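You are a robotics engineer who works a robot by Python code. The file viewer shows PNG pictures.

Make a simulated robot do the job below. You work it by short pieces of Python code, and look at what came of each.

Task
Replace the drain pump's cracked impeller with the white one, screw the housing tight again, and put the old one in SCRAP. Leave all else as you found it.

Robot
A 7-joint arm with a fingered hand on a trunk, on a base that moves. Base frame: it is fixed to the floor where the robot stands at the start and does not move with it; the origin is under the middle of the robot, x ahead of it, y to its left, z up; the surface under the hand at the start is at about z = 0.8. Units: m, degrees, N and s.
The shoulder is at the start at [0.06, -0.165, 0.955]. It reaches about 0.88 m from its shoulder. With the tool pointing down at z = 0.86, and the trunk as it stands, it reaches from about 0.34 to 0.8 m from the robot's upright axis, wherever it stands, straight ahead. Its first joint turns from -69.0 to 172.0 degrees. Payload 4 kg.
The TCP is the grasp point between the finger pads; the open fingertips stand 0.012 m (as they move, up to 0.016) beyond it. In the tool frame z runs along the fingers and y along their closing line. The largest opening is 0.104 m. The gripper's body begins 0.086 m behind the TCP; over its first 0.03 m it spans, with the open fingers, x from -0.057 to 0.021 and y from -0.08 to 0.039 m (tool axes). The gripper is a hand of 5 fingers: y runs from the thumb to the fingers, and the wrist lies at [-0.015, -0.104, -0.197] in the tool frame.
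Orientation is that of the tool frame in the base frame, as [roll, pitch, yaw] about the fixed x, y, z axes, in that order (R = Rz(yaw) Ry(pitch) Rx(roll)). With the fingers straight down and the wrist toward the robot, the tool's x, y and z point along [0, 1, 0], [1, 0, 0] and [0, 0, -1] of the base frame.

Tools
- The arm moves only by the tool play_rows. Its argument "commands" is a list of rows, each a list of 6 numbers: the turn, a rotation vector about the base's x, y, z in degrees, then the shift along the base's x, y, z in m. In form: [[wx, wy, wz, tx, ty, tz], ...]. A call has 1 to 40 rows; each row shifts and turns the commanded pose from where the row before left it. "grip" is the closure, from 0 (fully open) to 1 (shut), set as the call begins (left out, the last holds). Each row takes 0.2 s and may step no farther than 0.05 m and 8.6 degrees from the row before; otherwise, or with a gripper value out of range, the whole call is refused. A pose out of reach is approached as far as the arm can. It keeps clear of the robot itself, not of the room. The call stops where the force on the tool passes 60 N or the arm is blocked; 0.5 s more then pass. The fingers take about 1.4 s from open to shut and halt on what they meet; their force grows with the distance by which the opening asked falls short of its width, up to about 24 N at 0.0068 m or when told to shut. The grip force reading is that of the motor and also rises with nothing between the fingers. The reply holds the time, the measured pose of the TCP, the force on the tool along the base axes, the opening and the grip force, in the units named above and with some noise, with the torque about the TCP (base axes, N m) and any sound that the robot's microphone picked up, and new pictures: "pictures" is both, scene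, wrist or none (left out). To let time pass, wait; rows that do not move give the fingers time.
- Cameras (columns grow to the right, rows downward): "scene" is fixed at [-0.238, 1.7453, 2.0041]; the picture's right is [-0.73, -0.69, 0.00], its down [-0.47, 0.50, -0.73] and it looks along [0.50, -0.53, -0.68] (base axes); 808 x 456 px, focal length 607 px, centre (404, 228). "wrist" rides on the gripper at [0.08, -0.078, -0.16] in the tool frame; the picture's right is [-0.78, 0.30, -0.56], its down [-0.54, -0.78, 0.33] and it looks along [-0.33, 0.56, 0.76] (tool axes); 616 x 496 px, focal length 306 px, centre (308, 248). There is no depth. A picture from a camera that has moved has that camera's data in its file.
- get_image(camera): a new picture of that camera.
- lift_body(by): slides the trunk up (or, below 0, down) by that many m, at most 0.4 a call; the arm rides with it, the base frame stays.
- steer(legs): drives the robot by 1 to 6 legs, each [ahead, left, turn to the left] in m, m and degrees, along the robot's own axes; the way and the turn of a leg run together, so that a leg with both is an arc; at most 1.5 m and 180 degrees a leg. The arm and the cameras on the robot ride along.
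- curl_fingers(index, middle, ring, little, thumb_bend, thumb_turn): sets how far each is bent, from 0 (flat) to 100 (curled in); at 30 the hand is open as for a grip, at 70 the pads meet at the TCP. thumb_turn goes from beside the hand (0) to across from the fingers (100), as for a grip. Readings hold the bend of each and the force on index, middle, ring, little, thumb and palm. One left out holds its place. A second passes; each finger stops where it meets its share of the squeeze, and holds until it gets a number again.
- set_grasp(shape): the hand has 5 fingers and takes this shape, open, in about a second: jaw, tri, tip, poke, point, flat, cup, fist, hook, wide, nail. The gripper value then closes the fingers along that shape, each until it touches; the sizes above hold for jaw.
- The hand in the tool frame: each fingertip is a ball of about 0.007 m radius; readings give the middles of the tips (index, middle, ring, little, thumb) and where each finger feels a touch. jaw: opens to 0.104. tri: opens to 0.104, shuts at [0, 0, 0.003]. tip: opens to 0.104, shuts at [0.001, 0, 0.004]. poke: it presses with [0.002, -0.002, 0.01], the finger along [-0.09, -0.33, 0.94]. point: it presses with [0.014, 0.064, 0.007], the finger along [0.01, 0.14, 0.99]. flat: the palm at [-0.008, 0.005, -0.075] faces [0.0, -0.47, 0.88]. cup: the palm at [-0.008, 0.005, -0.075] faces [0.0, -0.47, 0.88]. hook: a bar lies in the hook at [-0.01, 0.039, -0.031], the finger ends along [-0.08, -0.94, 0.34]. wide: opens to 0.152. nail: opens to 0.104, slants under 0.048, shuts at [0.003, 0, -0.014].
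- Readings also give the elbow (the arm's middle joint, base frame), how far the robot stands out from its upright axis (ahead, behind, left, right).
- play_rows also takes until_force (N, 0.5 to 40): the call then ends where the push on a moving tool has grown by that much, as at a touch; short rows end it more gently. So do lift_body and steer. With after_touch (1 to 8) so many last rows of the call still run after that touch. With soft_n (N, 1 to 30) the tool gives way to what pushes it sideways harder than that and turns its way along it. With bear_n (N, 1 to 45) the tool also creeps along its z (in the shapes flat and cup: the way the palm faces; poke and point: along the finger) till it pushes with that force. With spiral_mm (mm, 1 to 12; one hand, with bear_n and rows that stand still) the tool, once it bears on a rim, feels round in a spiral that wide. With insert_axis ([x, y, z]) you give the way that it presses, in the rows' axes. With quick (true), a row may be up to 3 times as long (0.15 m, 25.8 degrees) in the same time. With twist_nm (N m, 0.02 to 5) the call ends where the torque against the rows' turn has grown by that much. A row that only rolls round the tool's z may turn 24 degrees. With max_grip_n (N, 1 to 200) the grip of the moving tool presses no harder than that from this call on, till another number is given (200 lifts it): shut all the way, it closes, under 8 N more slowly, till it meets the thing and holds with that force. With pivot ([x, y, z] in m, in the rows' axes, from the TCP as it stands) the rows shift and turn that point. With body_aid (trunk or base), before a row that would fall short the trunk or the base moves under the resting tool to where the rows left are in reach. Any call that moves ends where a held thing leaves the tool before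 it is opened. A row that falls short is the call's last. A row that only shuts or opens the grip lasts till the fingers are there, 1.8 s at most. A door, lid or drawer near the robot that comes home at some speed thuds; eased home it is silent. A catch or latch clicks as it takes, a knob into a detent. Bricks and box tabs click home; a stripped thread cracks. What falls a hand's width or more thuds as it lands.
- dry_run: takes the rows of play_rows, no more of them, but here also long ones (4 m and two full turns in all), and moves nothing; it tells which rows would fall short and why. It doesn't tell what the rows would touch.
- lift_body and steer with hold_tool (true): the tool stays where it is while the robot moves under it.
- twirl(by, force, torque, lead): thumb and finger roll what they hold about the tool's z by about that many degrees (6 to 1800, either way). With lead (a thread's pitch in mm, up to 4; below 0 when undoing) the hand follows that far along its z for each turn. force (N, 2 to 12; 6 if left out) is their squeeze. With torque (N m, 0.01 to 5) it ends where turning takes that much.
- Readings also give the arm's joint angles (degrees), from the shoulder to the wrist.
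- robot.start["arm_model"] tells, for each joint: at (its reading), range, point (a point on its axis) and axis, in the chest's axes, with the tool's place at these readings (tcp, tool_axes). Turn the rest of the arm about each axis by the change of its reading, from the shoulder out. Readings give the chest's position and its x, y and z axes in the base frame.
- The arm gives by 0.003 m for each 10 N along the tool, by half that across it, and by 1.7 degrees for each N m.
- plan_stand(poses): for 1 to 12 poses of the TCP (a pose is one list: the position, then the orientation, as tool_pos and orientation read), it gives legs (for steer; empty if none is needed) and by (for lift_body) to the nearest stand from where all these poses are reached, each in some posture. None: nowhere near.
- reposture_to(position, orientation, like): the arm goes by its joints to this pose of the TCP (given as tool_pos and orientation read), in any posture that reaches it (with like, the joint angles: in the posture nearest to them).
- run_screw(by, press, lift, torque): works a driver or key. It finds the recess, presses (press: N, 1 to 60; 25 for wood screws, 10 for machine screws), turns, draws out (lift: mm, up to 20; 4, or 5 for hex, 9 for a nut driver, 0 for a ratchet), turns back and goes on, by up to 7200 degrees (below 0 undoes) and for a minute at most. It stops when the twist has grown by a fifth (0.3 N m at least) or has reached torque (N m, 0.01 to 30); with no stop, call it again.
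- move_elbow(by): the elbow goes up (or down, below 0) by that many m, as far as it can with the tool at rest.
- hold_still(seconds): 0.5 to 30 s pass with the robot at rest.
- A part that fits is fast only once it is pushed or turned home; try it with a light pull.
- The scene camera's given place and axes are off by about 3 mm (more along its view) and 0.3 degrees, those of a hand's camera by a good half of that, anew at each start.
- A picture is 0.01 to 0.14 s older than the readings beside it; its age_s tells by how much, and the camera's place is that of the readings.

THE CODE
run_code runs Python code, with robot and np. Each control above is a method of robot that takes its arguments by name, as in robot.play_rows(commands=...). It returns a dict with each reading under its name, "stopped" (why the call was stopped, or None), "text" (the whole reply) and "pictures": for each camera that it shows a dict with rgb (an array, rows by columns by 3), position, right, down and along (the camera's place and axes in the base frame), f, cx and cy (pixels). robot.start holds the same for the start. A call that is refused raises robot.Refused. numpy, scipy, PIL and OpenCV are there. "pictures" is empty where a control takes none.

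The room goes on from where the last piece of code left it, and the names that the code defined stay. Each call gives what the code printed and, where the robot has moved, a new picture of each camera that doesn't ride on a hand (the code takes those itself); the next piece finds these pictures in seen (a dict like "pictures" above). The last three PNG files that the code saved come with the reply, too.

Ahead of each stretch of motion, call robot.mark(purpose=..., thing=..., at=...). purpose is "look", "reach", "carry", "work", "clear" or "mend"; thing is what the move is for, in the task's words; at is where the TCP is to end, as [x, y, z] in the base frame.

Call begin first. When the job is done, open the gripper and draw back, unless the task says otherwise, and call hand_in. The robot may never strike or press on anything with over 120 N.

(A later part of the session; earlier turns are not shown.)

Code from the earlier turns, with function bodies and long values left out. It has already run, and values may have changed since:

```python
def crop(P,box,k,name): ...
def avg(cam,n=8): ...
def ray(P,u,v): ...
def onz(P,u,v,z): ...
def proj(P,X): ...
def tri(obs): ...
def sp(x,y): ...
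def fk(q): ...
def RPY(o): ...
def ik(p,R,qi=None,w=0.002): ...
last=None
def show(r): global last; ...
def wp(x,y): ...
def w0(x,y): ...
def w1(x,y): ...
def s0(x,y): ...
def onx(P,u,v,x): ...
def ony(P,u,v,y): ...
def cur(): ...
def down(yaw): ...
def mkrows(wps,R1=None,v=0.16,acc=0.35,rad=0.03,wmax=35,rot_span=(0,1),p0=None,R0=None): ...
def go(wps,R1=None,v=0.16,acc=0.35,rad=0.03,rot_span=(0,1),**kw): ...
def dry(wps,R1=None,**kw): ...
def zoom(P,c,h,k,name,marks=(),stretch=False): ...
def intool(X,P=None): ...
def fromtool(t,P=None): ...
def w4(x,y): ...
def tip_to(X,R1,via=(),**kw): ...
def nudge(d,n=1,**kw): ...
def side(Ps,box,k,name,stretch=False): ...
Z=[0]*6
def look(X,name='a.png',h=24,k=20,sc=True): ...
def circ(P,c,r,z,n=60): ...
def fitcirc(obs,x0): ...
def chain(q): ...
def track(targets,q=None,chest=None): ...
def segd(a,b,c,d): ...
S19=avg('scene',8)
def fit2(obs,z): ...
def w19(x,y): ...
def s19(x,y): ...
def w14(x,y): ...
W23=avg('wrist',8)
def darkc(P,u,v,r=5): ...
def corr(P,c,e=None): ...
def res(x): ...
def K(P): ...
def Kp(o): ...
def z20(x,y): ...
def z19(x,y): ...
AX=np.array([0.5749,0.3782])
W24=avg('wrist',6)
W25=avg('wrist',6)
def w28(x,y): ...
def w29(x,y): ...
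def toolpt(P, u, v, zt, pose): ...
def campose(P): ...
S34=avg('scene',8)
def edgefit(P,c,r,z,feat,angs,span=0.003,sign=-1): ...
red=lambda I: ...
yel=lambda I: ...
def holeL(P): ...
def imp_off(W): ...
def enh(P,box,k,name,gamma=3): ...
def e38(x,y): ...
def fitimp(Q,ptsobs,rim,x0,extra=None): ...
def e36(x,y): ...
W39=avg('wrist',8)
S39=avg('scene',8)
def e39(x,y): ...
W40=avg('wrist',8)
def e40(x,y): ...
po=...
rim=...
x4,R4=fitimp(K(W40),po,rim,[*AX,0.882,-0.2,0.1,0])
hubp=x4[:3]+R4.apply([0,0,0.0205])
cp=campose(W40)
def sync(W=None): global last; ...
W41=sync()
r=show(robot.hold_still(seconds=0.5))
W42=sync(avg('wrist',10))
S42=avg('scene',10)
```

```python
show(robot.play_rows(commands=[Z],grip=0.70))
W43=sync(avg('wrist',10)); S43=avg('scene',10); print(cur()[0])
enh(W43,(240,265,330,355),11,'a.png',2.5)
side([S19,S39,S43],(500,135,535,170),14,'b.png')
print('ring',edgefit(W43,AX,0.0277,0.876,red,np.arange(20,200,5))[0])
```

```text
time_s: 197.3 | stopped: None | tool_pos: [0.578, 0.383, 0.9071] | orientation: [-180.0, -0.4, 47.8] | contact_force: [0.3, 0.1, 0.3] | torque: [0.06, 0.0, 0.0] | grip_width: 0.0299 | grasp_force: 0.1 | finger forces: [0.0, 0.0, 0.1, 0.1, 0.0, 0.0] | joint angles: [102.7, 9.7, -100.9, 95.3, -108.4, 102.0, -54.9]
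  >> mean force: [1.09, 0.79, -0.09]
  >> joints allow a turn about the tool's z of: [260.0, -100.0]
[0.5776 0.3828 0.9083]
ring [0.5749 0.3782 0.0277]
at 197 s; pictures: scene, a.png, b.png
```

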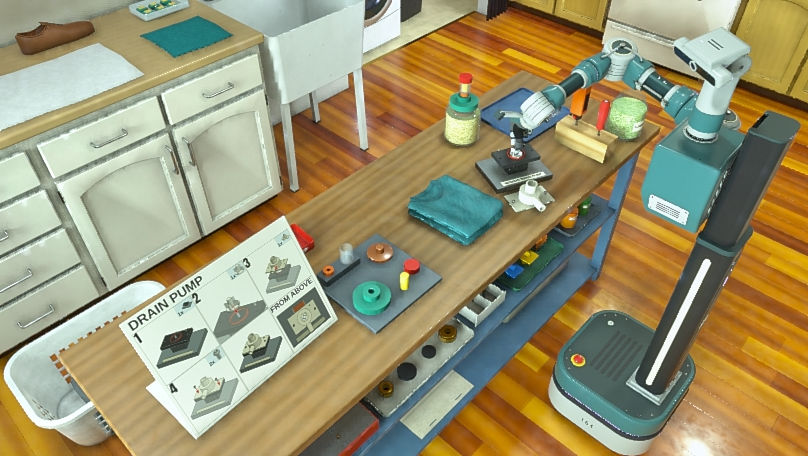

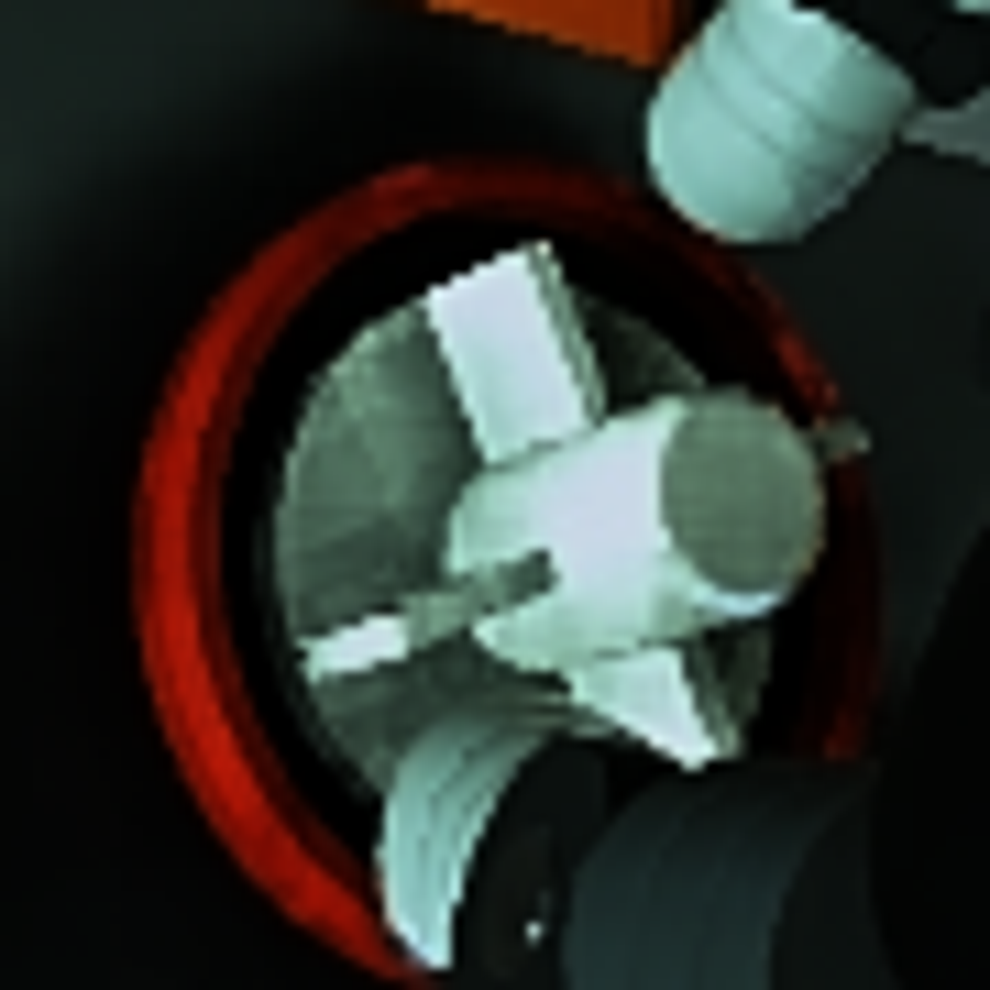

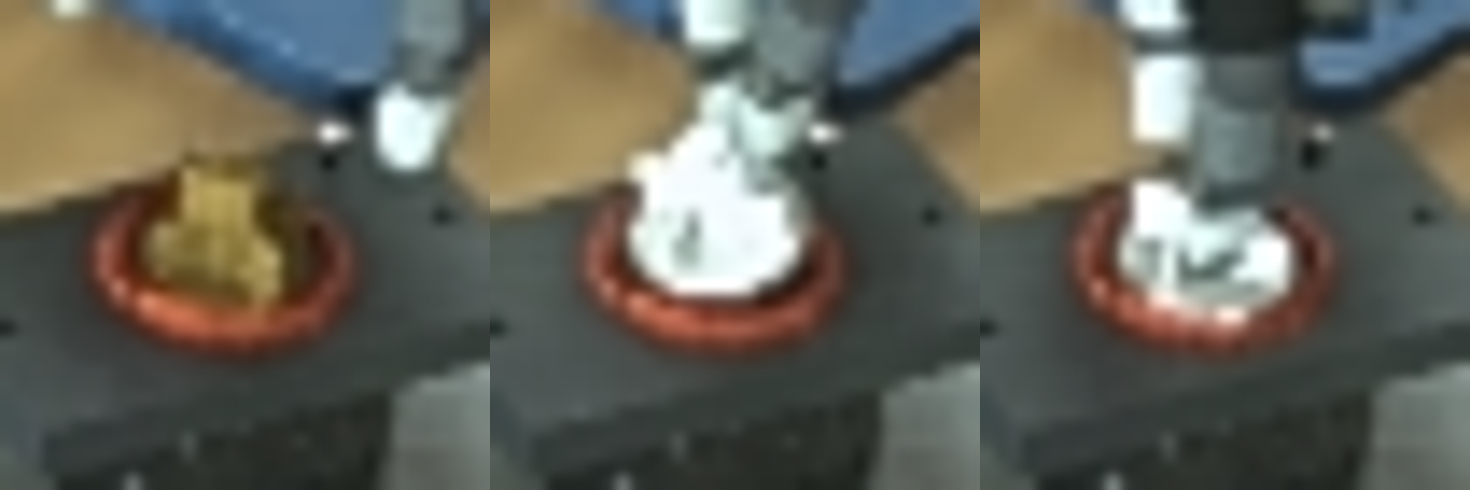

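```python
def e43(x,y): return np.array([240+x/11,265+y/11])
po=[([0,0,0.027],e43(742,493)),([0.019,0,0.0155],e43(541,247)),([0,-0.019,0.0155],e43(866,438)),([0,0.019,0.0155],e43(405,632)),([0,0.019,0.0025],e43(312,660)),([0.019,0,0.0025],e43(432,297))]
rim=[e43(*p) for p in [(410,305),(310,390),(265,540),(290,690),(370,800),(600,295),(700,375),(775,650)]]
x5,R5=fitimp(K(W43),po,rim,[*AX,0.877,0,0,0])
def e23(x,y): return np.array([229+x/8,250+y/8])
po=[([0,0,0.027],e23(508,445)),([0,0.019,0.0155],e23(378,260)),([0.019,0,0.0155],e23(606,402)),([0,0.019,0.0025],e23(297,298)),([-0.019,0,0.0025],e23(188,560))]
rim=[e23(*p) for p in [(280,305),(205,365),(174,470),(200,600),(270,685),(340,712),(410,293),(490,345),(548,570)]]
_=fitimp(K(W23),po,rim,[*AX,0.877,0,0,-0.4]); print('ring23',edgefit(W23,AX,0.0277,0.876,red,np.arange(60,260,5))[0])
for z in [0.902,0.904,0.906]: print(onz(K(W43),*e43(742,493),z), onz(K(W23),*e23(508,445),z))
```

```text
mouth [0.5749 0.3773 0.875 ] axis [0.0078 0.0009 1.    ] tilt 0.5 spin 4.3 hub top [0.5751 0.3774 0.902 ] res [ 0.4  0.  -0.3 -0.2 -0.  -0.4 -0.5  0.2 -1.   0.6  0.8 -0.4 -0.3  0.3
  0.4  0.6  0.3  0.6  0.3  0.1]
mouth [0.5764 0.378  0.8732] axis [-0.0294  0.0042  0.9996] tilt 1.7 spin -21.3 hub top [0.5756 0.3781 0.9002] res [ 0.1 -0.1 -1.   0.1  0.8  0.1  1.1 -0.5  0.3  0.3 -0.4  0.2 -0.4 -0.3
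  0.3  0.1  0.4  0.5  0.5]
ring23 [0.5742 0.3789 0.0275]
[0.5753 0.3776 0.902 ] [0.5744 0.3786 0.902 ]
[0.5752 0.379  0.904 ] [0.5732 0.3791 0.904 ]
[0.5752 0.3804 0.906 ] [0.572  0.3796 0.906 ]
at 197 s; pictures: none, as the robot has not moved
```

```python
HUB=np.array([0.5751,0.3776,0.902]); R1=down(48.5)
tgt=np.array([HUB[0],HUB[1],0.8965])-R1.apply([0.0012,-0.001,0])
robot.mark(purpose='reach',thing='white impeller',at=tgt.round(4).tolist())
go([[tgt[0],tgt[1],0.905],tgt],R1,v=0.03,rad=0.003,until_force=2.5)
W44=sync(avg('wrist',8)); print(cur()[0],tgt)
enh(W44,(250,255,340,345),11,'a.png',2.5)
```

```text
time_s: 198.5 | stopped: None | tool_pos: [0.5748, 0.3731, 0.8943] | orientation: [179.8, 0.3, 48.3] | contact_force: [0.4, -0.3, -0.8] | torque: [0.0, 0.02, -0.01] | grip_width: 0.0301 | grasp_force: 0.1 | finger forces: [0.0, 0.0, 0.1, 0.1, 0.1, 0.0] | joint angles: [101.8, 10.9, -102.2, 97.3, -109.5, 101.4, -54.3]
  >> joints allow a turn about the tool's z of: [260.0, -100.0]
[0.5758 0.3728 0.8936] [0.5751 0.376  0.8965]
at 199 s; pictures: scene, a.png
```

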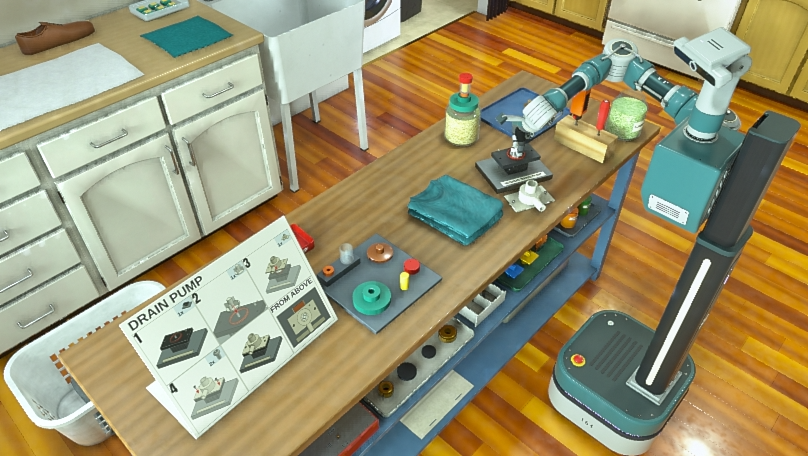

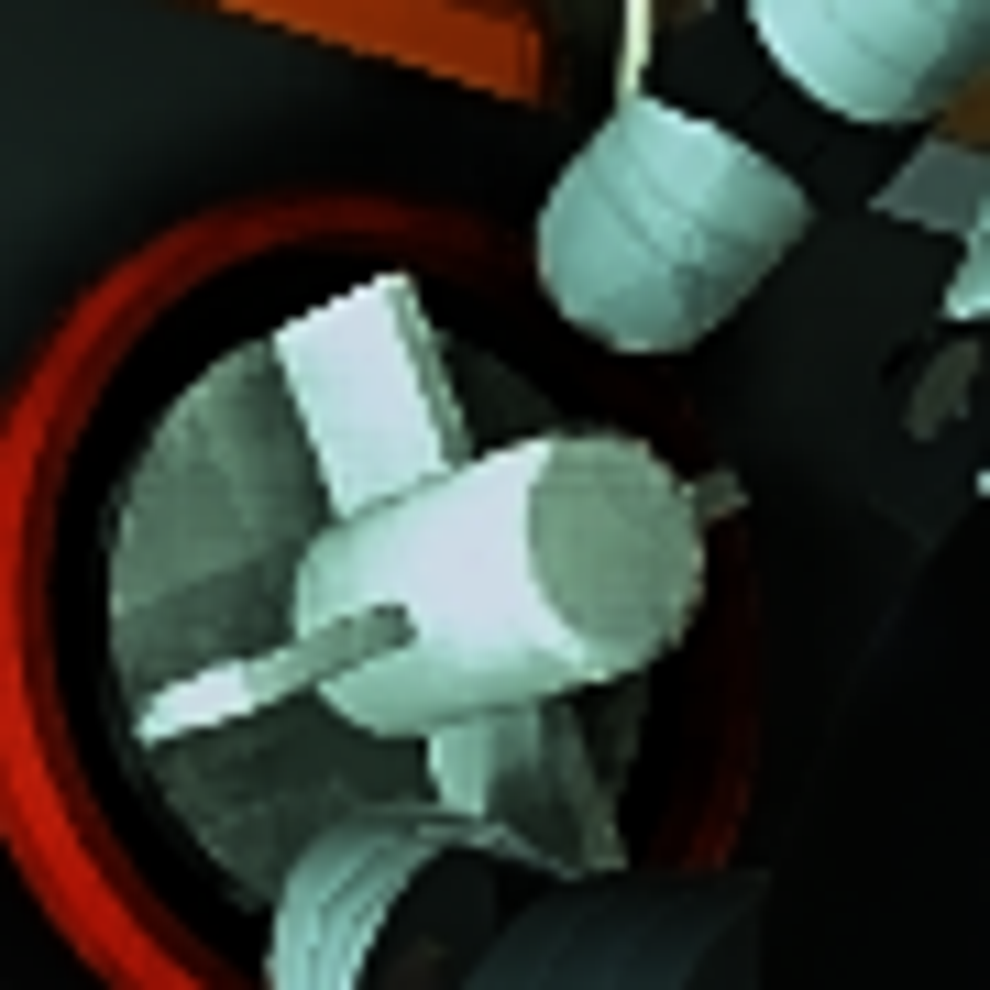

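```python
cp=campose(W44); h=toolpt(W44,250+613/11,255+545/11,cp[0][2]-0.902,cp); print(h)
d=cp[1].apply([h[0]-0.0012,h[1]+0.0015,0])+[0,0,0.0012]; print(d)
nudge(d,2)
W45=sync(avg('wrist',8)); print(cur()[0])
side([W24,W44,W45],(250,260,335,350),6,'a.png')
```

```text
[ 0.0046 -0.003  -0.0084]
[0.0012 0.0035 0.0012]
time_s: 199.3 | stopped: None | tool_pos: [0.5749, 0.3777, 0.8946] | orientation: [179.8, 0.3, 48.3] | contact_force: [0.2, 0.2, -0.3] | torque: [0.01, -0.02, -0.01] | grip_width: 0.0301 | grasp_force: 0.0 | finger forces: [0.0, 0.0, 0.0, 0.1, 0.0, 0.0] | joint angles: [101.9, 10.4, -102.1, 96.7, -109.4, 101.4, -54.5]
  >> joints allow a turn about the tool's z of: [260.0, -100.0]
[0.5762 0.3755 0.8957]
at 199 s; pictures: scene, a.png
```

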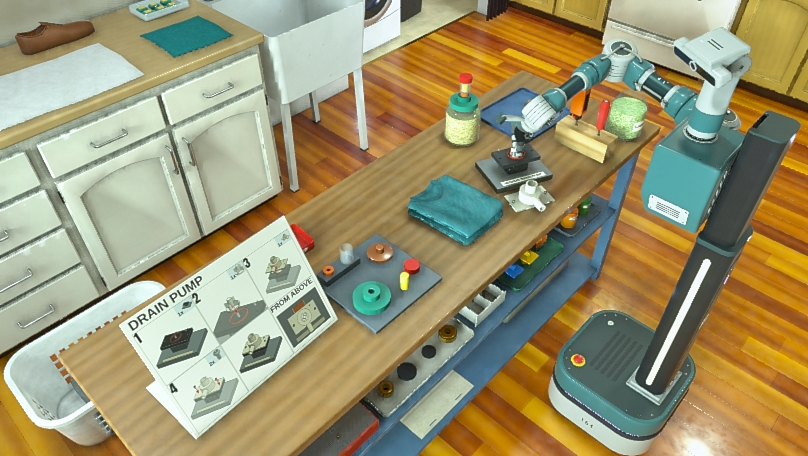

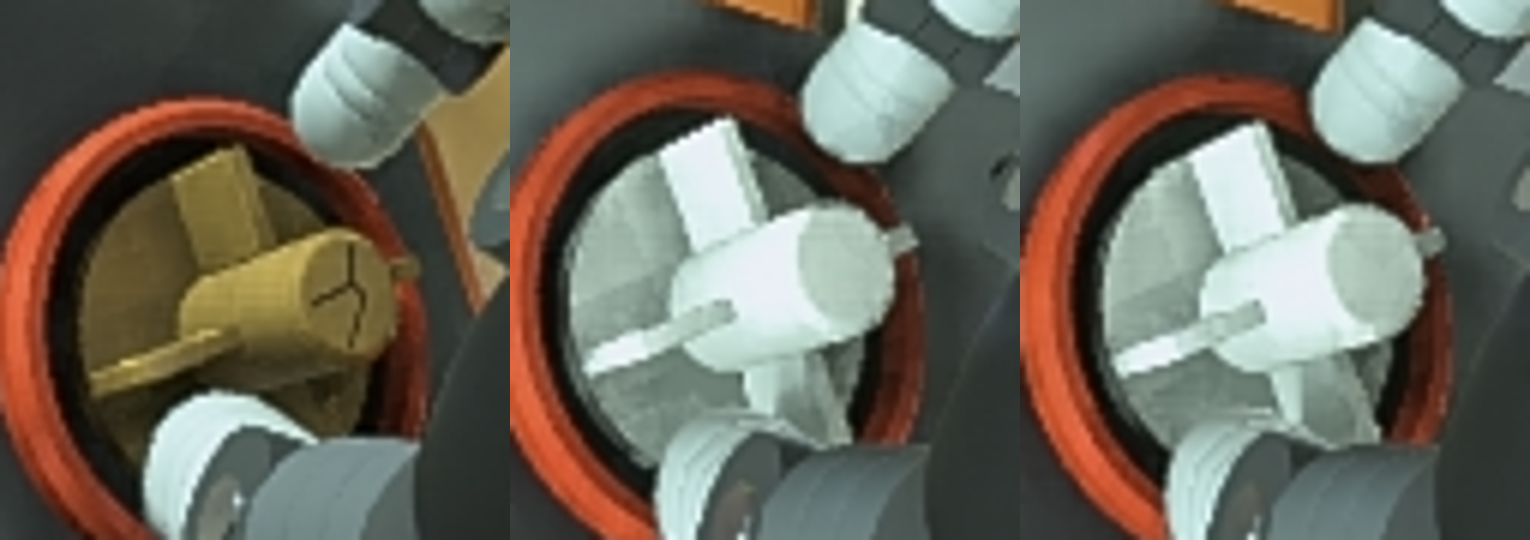

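```python
print(last['fingertips'])
show(robot.play_rows(commands=[Z]*8,grip=1.0,max_grip_n=14)); print(last['fingertips'])
W46=sync(avg('wrist',8)); print(cur()[0])
side([W25,W45,W46],(250,260,335,350),6,'a.png')
```

```text
[[0.001, 0.0227, 0.004], [-0.0085, -0.003, -0.0469], [-0.0253, -0.0072, -0.0569], [-0.0378, -0.0072, -0.0624], [-0.0006, -0.0239, 0.0028]]
time_s: 202.1 | stopped: None | tool_pos: [0.5745, 0.3781, 0.8946] | orientation: [179.8, 0.3, 48.3] | contact_force: [-1.0, 1.4, 0.3] | torque: [0.03, -0.01, 0.01] | grip_width: 0.0078 | grasp_force: 14.0 | finger forces: [13.3, 0.0, 0.1, 0.1, 14.8, 0.0] | joint angles: [101.9, 10.4, -102.1, 96.7, -109.4, 101.4, -54.4]
  >> mean force: [-0.54, 0.72, 0.07]
  >> touch: [[-0.0003, 0.0071, 0.004], -, -, -, [-0.0001, -0.0066, 0.0023]]
  >> joints allow a turn about the tool's z of: [260.0, -100.0]
[[0.0005, 0.0115, 0.0032], [-0.0078, -0.002, -0.0586], [-0.0253, -0.0044, -0.0658], [-0.0372, -0.0053, -0.071], [0.0003, -0.0116, 0.003]]
[0.5758 0.376  0.8957]
at 202 s; pictures: scene, a.png
```

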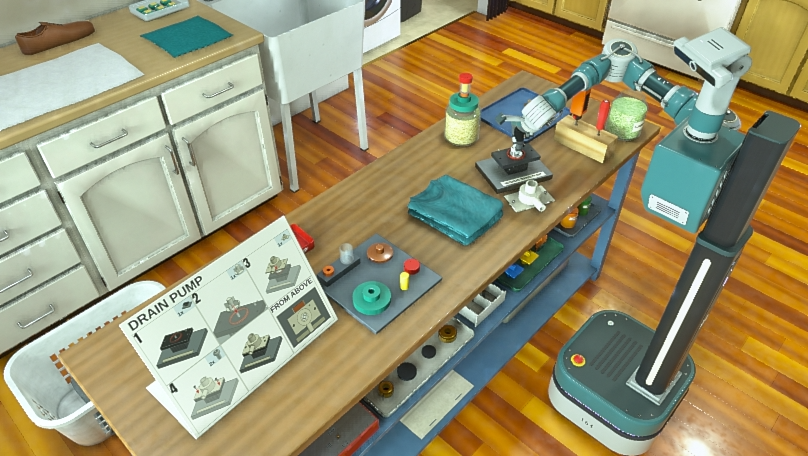

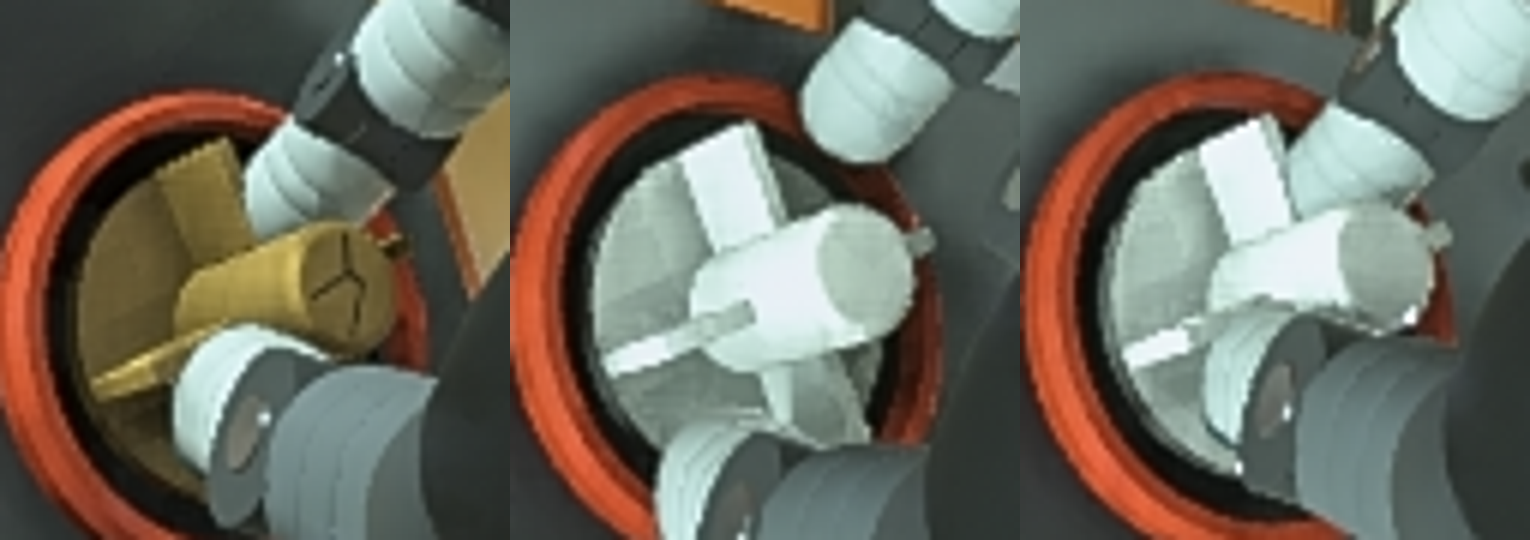

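```python
robot.mark(purpose='work',thing='white impeller pressed home',at=[0.575,0.377,0.893])
r=show(robot.play_rows(commands=[[0,0,0,0,0,-0.0008]]*12,until_force=14))
W47=avg('wrist',8); print(campose(W47)[0])
side([W46,W47],(240,255,335,355),7,'a.png')
def disc_vs_ring(W,z=0.8765):
    a=np.arange(-10,130,3)+ (campose(W)[1].as_euler('xyz',degrees=True)[2]-48)+30
    rg=edgefit(W,AX,0.0277,0.876,red,a)[0]; dc=edgefit(W,AX,0.019,z,yel,a,span=0.002)[0]
    print('ring',rg,'disc',dc,'diff mm',(dc-rg)[:2]*1000)
for W in (W45,W46,W47): disc_vs_ring(W)
```

```text
time_s: 204.9 | stopped: None | tool_pos: [0.5747, 0.3777, 0.8916] | orientation: [179.8, 0.3, 48.5] | contact_force: [-2.2, 3.0, 10.9] | torque: [0.04, 0.05, 0.02] | grip_width: 0.0085 | grasp_force: 13.8 | finger forces: [13.1, 0.0, 0.0, 0.0, 19.1, 0.1] | joint angles: [101.4, 10.2, -102.4, 96.3, -109.8, 101.0, -54.5]
  >> touch: [[-0.0005, 0.0051, 0.0028], -, -, -, [0.0005, -0.0081, 0.0038]]
  >> joints allow a turn about the tool's z of: [260.0, -100.0]
[0.5754 0.3769 0.8916]
ring [0.5763 0.3779 0.0273] disc [0.5754 0.3739 0.0216] diff mm [-0.8671 -4.0797]
ring [0.5762 0.3778 0.0272] disc [0.5766 0.3746 0.0198] diff mm [ 0.3781 -3.16  ]
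ring [0.5753 0.378  0.0272] disc [0.5754 0.3782 0.0184] diff mm [0.0503 0.1941]
at 205 s; pictures: scene, a.png
```

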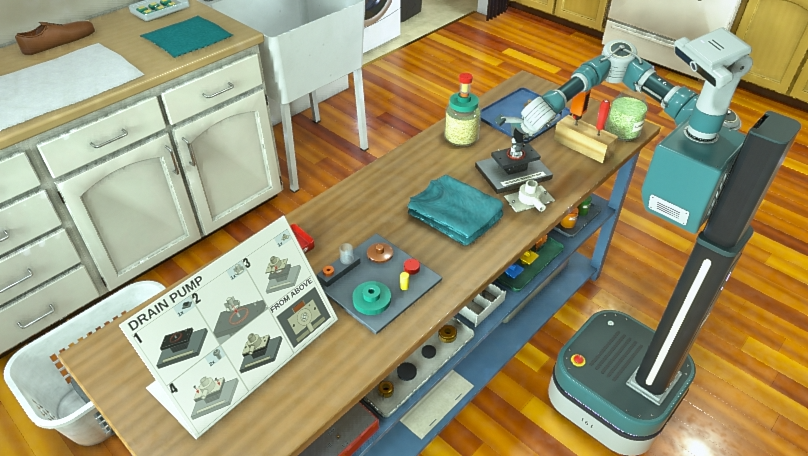

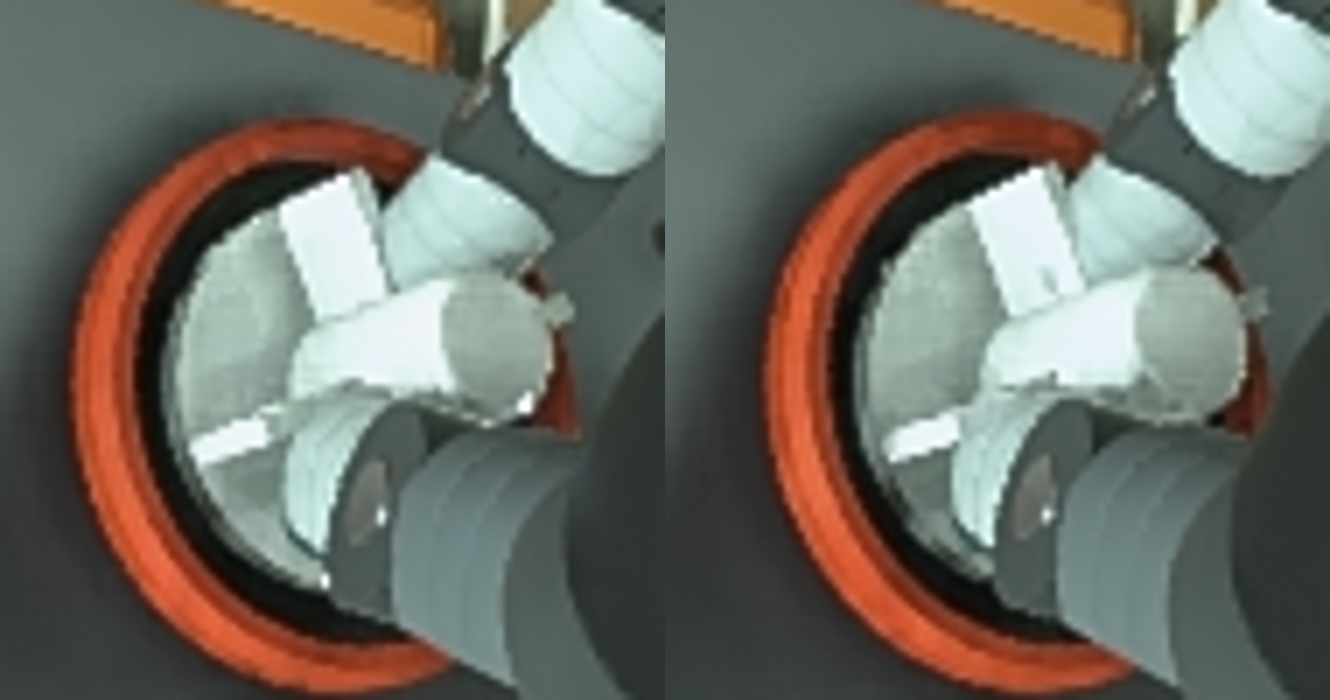

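```python
robot.mark(purpose='work',thing='white impeller, light pull',at=[0.575,0.377,0.896])
r=show(robot.play_rows(commands=[[0,0,0,0,0,0.0012]]*4+[Z,Z,Z]))
W48=avg('wrist',6); print(campose(W48)[0])
r=show(robot.play_rows(commands=[[0,0,0,0,0,0.0006]]*6+[Z,Z,Z]))
W49=avg('wrist',6); print(campose(W49)[0])
side([W47,W48,W49],(240,255,335,355),5,'a.png')
```

```text
time_s: 206.4 | stopped: None | tool_pos: [0.5745, 0.3775, 0.8921] | orientation: [179.7, 0.5, 48.2] | contact_force: [-0.1, 2.1, 1.8] | torque: [0.02, 0.01, 0.03] | grip_width: 0.0085 | grasp_force: 13.9 | finger forces: [14.1, 0.0, 0.0, 0.1, 15.4, 0.0] | joint angles: [101.6, 10.2, -102.3, 96.4, -109.5, 101.3, -54.5]
  >> mean force: [-0.25, 2.12, 2.27]
  >> touch: [[-0.0003, 0.0064, 0.0031], -, -, -, [-0.0004, -0.0067, 0.0026]]
  >> joints allow a turn about the tool's z of: [260.0, -100.0]
[0.5766 0.3778 0.8915]
time_s: 208.3 | stopped: None | tool_pos: [0.5753, 0.3762, 0.8939] | orientation: [179.9, 0.6, 48.3] | contact_force: [-0.2, 3.2, 0.3] | torque: [-0.02, -0.03, -0.03] | grip_width: 0.0084 | grasp_force: 14.2 | finger forces: [13.1, 0.0, 0.1, 0.0, 15.3, 0.1] | joint angles: [101.8, 10.3, -102.2, 96.5, -109.3, 101.4, -54.7]
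  >> mean force: [-0.47, 3.14, -0.33]
  >> touch: [[-0.0001, 0.0053, 0.0022], -, -, -, [0.0006, -0.0065, 0.0021]]
  >> joints allow a turn about the tool's z of: [260.0, -100.0]
[0.5759 0.3764 0.8944]
at 208 s; pictures: scene, a.png
```

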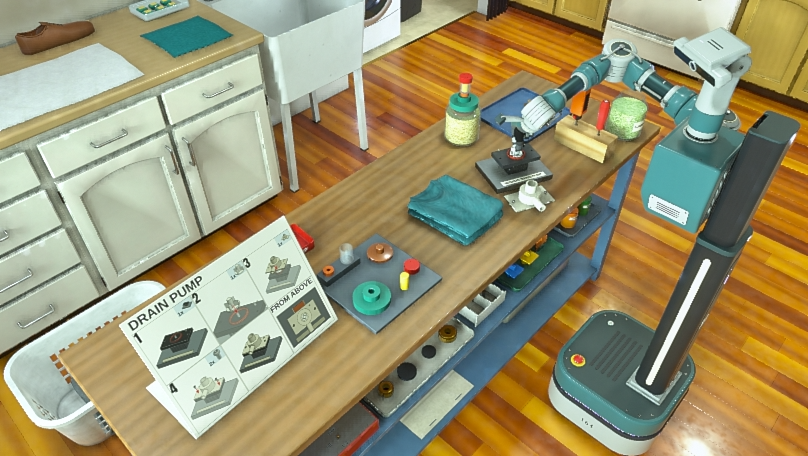

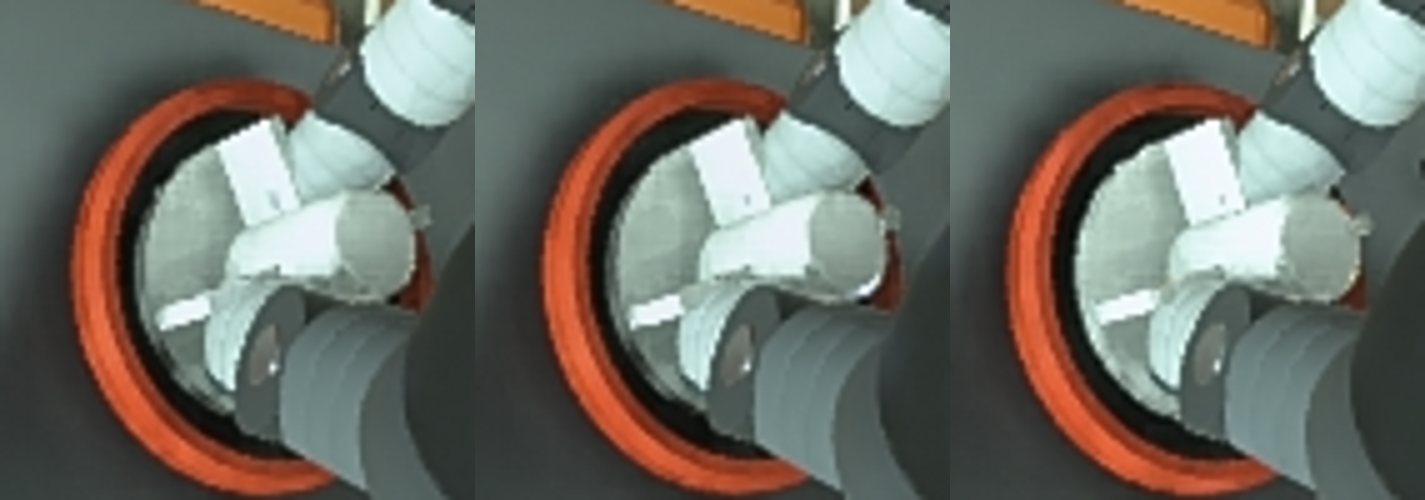

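```python
robot.mark(purpose='mend',thing='white impeller',at=[0.5755,0.3775,0.914])
r=show(robot.play_rows(commands=[[0,0,0,0.0001,0.0005,0.002]]*2+[[0,0,0,0,0,0.003]]*5+[Z,Z],until_force=6,max_grip_n=18))
W50=sync(avg('wrist',10)); S50=avg('scene',8); print(cur()[0], last['fingertips'])
enh(W50,(245,260,335,350),11,'a.png',2.5)
side([S34,S50],(500,130,535,170),14,'b.png')
```

```text
time_s: 210.3 | stopped: None | tool_pos: [0.5758, 0.3773, 0.9119] | orientation: [179.9, 0.5, 48.3] | contact_force: [0.7, -0.1, 0.5] | torque: [-0.02, -0.01, 0.0] | grip_width: 0.0076 | grasp_force: 18.2 | finger forces: [18.2, 0.0, 0.0, 0.0, 18.4, 0.0] | joint angles: [103.4, 10.3, -100.9, 96.1, -107.8, 102.6, -55.8]
  >> mean force: [-0.02, 0.09, -0.15]
  >> touch: [[0.0004, 0.0073, 0.0028], -, -, -, [-0.0009, -0.0054, 0.0024]]
  >> joints allow a turn about the tool's z of: [260.0, -100.0]
[0.5754 0.3778 0.9133] [[0.0017, 0.0105, 0.0044], [-0.0078, -0.002, -0.0586], [-0.0253, -0.0044, -0.0658], [-0.0372, -0.0053, -0.071], [-0.0007, -0.0102, 0.0027]]
at 210 s; pictures: scene, a.png, b.png
```

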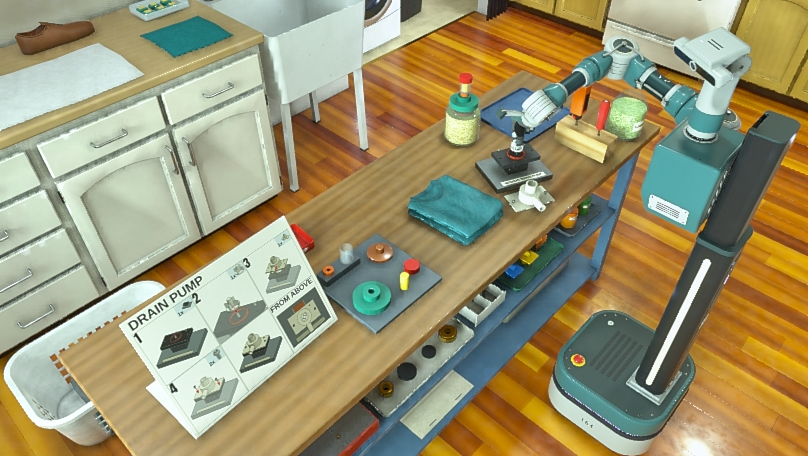

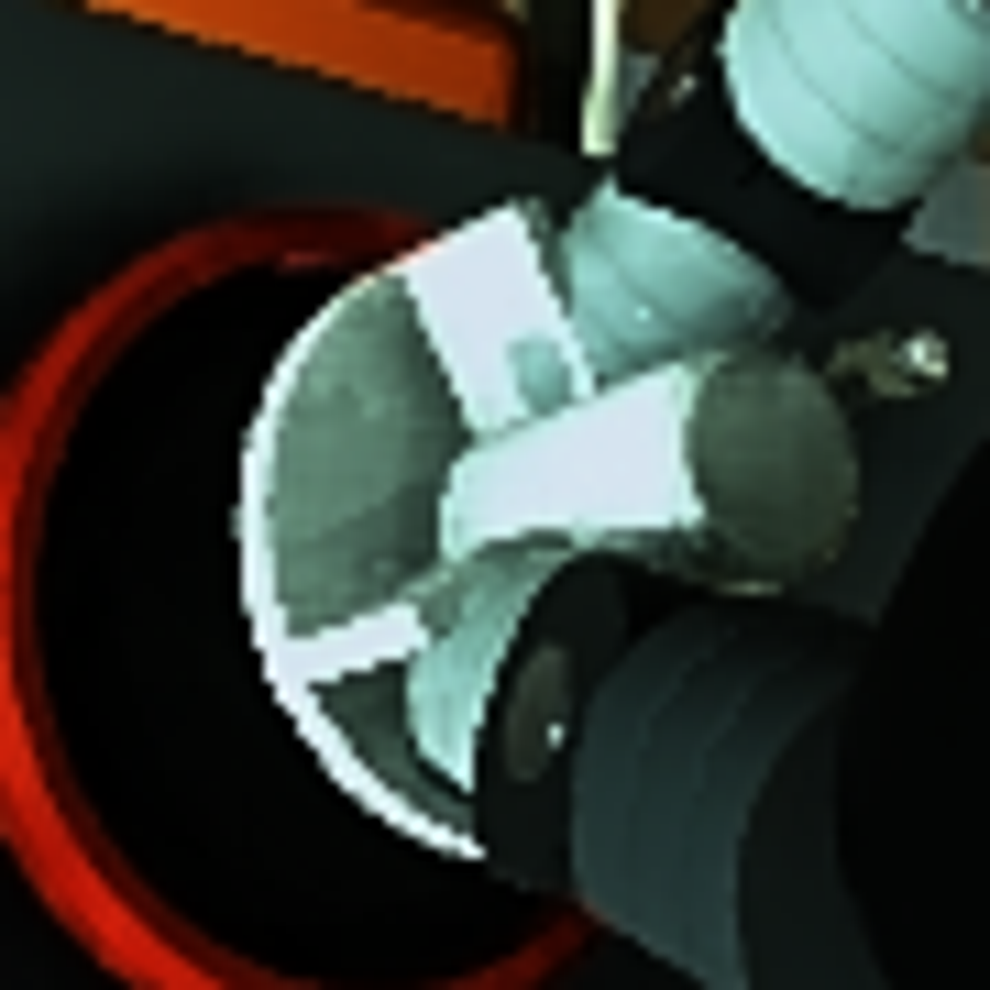

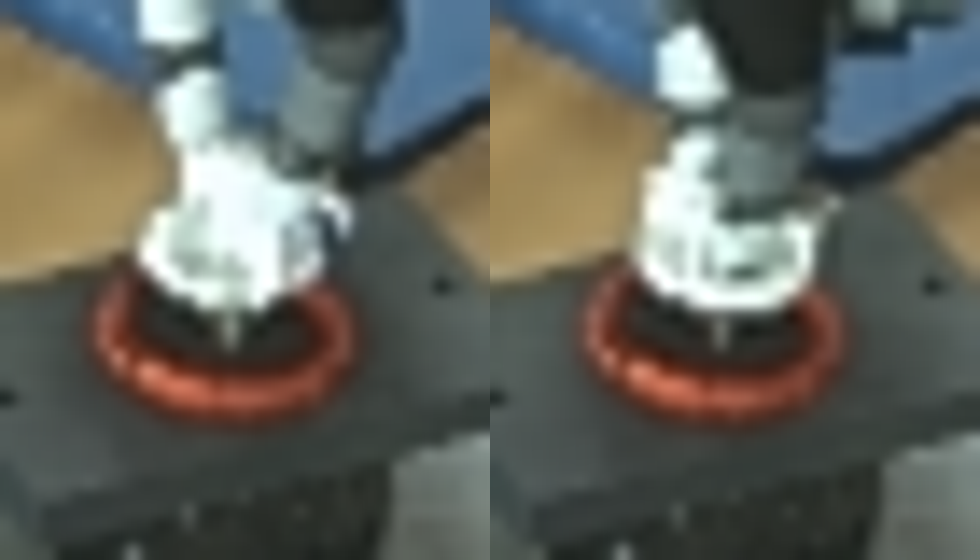

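```python
def e50(x,y): return np.array([245+x/11,260+y/11])
po=[([0,0,0.027],e50(772,470)),([0.019,0,0.0155],e50(530,203)),([0,-0.019,0.0155],e50(900,360)),([0,0.019,0.0155],e50(415,622)),([0,0.019,0.0025],e50(292,668)),([0.019,0,0.0025],e50(402,268))]
rim=[e50(*p) for p in [(385,268),(290,355),(248,510),(275,665),(350,772),(470,845)]]
x6,R6=fitimp(K(W50),po,rim,[*AX,0.897,0,0,0],extra=lambda x,R:[(x[2]-0.8968)*1000])
a=np.arange(20,150,3); print('ring',edgefit(W50,AX,0.0277,0.876,red,np.arange(20,190,4))[0])
print('ring43',edgefit(W43,AX,0.0277,0.876,red,np.arange(20,190,4))[0])
```

```text
mouth [0.5764 0.3771 0.897 ] axis [-0.0004  0.0146  0.9999] tilt 0.8 spin 10.2 hub top [0.5764 0.3775 0.924 ] res [ 0.  -1.1 -0.7 -0.3 -1.7  1.3 -0.6  1.2  0.6  0.1  1.1 -1.3 -0.4  0.4
  0.5  0.6  0.1 -0.5  0.2]
ring [0.5754 0.3788 0.0275]
ring43 [0.575  0.3786 0.0273]
at 210 s; pictures: none, as the robot has not moved
```

```python
robot.mark(purpose='work',thing='white impeller pressed home',at=[0.575,0.378,0.891])
r=show(robot.play_rows(commands=[[0,0,0,-0.0008,0.0008,-0.001]]+[[0,0,0,0,0,-0.0016]]*16,until_force=2.5))
W51=avg('wrist',8); print(campose(W51)[0])
side([W48,W50,W51],(240,255,335,355),5,'a.png')
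```

```text
time_s: 214.0 | stopped: stopped in row 16: the force on the tool changed by as much as was asked; the commanded pose now lies on the row's line, as far along as the tool got | tool_pos: [0.5734, 0.3772, 0.8914] | orientation: [179.8, 0.5, 48.3] | contact_force: [-0.5, 0.2, 2.0] | torque: [-0.01, 0.0, 0.03] | grip_width: 0.0068 | grasp_force: 17.5 | finger forces: [18.5, 0.0, 0.0, 0.0, 18.0, 0.0] | joint angles: [101.6, 10.0, -102.4, 96.3, -109.4, 101.3, -54.4]
  >> touch: [[0.0019, 0.0068, 0.0033], -, -, -, [0.0017, -0.0058, 0.0025]]
  >> joints allow a turn about the tool's z of: [260.0, -100.0]
  >> stopped in row 16: the force on the tool changed by as much as was asked; the commanded pose now lies on the row's line, as far along as the tool got
[0.5752 0.3786 0.8919]
at 214 s; pictures: scene, a.png
```

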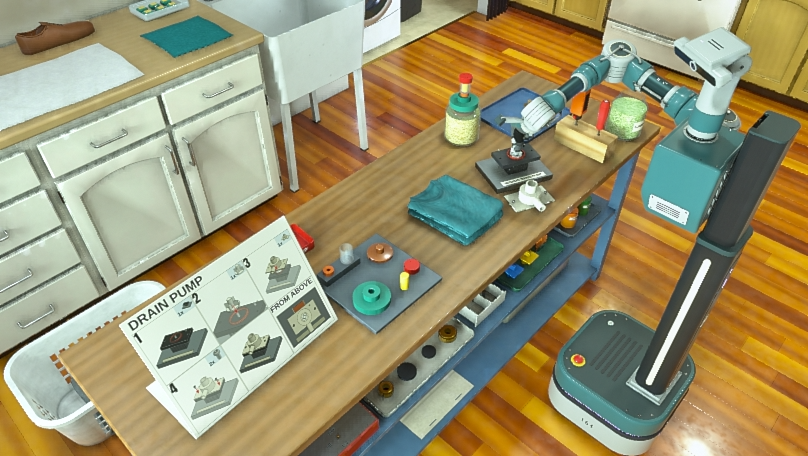

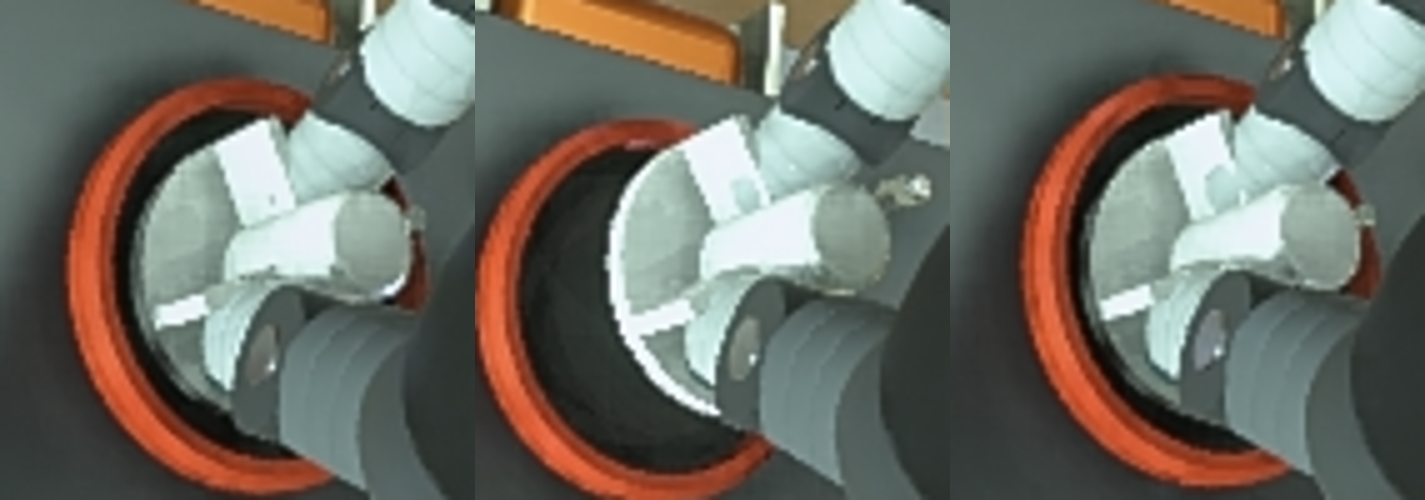

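```python
r=show(robot.play_rows(commands=[[0,0,0,0,0,-0.001]]*18,until_force=23,max_grip_n=200))
W52=avg('wrist',8); print(campose(W52)[0], r['fingertips'])
side([W51,W52],(240,255,335,355),7,'a.png')
```

```text
time_s: 217.6 | stopped: stopped in row 15: the force on the tool changed by as much as was asked; the commanded pose now lies on the row's line, as far along as the tool got | tool_pos: [0.5766, 0.3781, 0.8904] | orientation: [179.7, 0.2, 48.3] | contact_force: [-1.2, 1.1, 1.2] | torque: [-0.01, -0.02, -0.01] | grip_width: 0.0066 | grasp_force: 24.0 | finger forces: [25.2, 0.0, 0.1, 0.0, 25.7, 0.0] | joint angles: [101.6, 9.9, -102.4, 96.2, -109.6, 101.2, -54.2]
  >> touch: [[0.0008, 0.0068, 0.0027], -, -, -, [0.0, -0.0058, 0.0016]]
  >> joints allow a turn about the tool's z of: [260.0, -100.0]
  >> stopped in row 15: the force on the tool changed by as much as was asked; the commanded pose now lies on the row's line, as far along as the tool got
[0.5744 0.3787 0.8906] [[0.0013, 0.0094, 0.0039], [-0.0078, -0.002, -0.0586], [-0.0253, -0.0044, -0.0658], [-0.0372, -0.0053, -0.071], [0.0014, -0.0097, 0.0027]]
at 218 s; pictures: scene, a.png
```

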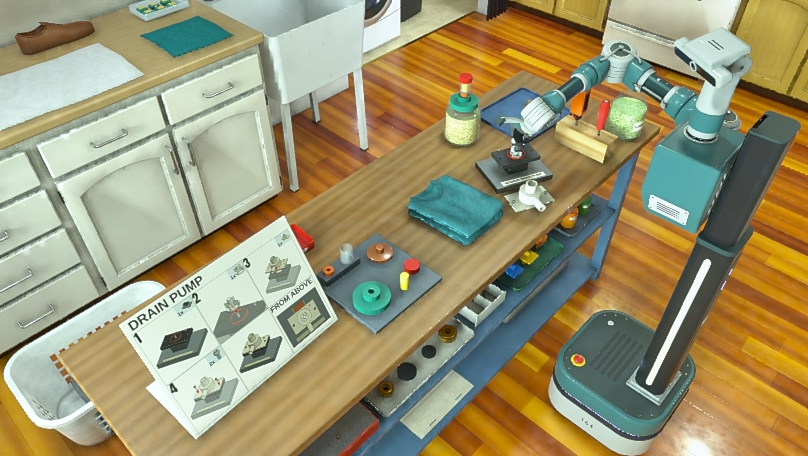

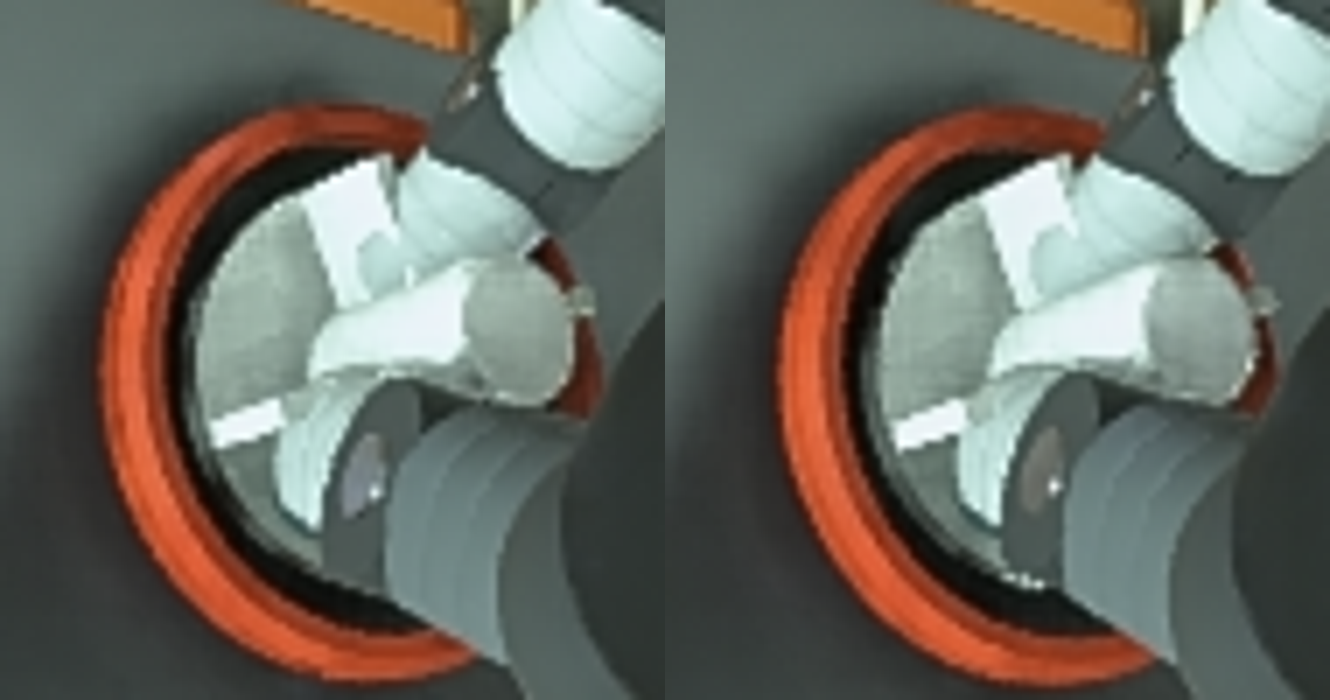

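```python
robot.mark(purpose='work',thing='white impeller, light pull',at=[0.575,0.378,0.893])
r=show(robot.play_rows(commands=[[0,0,0,0,0,0.0007]]*6+[Z,Z,Z],until_force=4))
W53=avg('wrist',8); print(campose(W53)[0])
side([W52,W53],(240,255,335,355),7,'a.png')
```

```text
time_s: 219.7 | stopped: None | tool_pos: [0.5743, 0.3781, 0.8942] | orientation: [179.7, 0.3, 48.2] | contact_force: [0.1, 2.2, -1.2] | torque: [0.01, 0.02, 0.01] | grip_width: 0.0066 | grasp_force: 24.4 | finger forces: [24.7, 0.0, 0.0, 0.1, 25.0, 0.1] | joint angles: [101.9, 10.0, -102.2, 96.6, -109.3, 101.5, -54.2]
  >> mean force: [0.97, 1.97, -0.64]
  >> touch: [[0.001, 0.0071, 0.0032], -, -, -, [0.001, -0.006, 0.0025]]
  >> joints allow a turn about the tool's z of: [260.0, -100.0]
[0.5754 0.3788 0.8926]
at 220 s; pictures: scene, a.png
```

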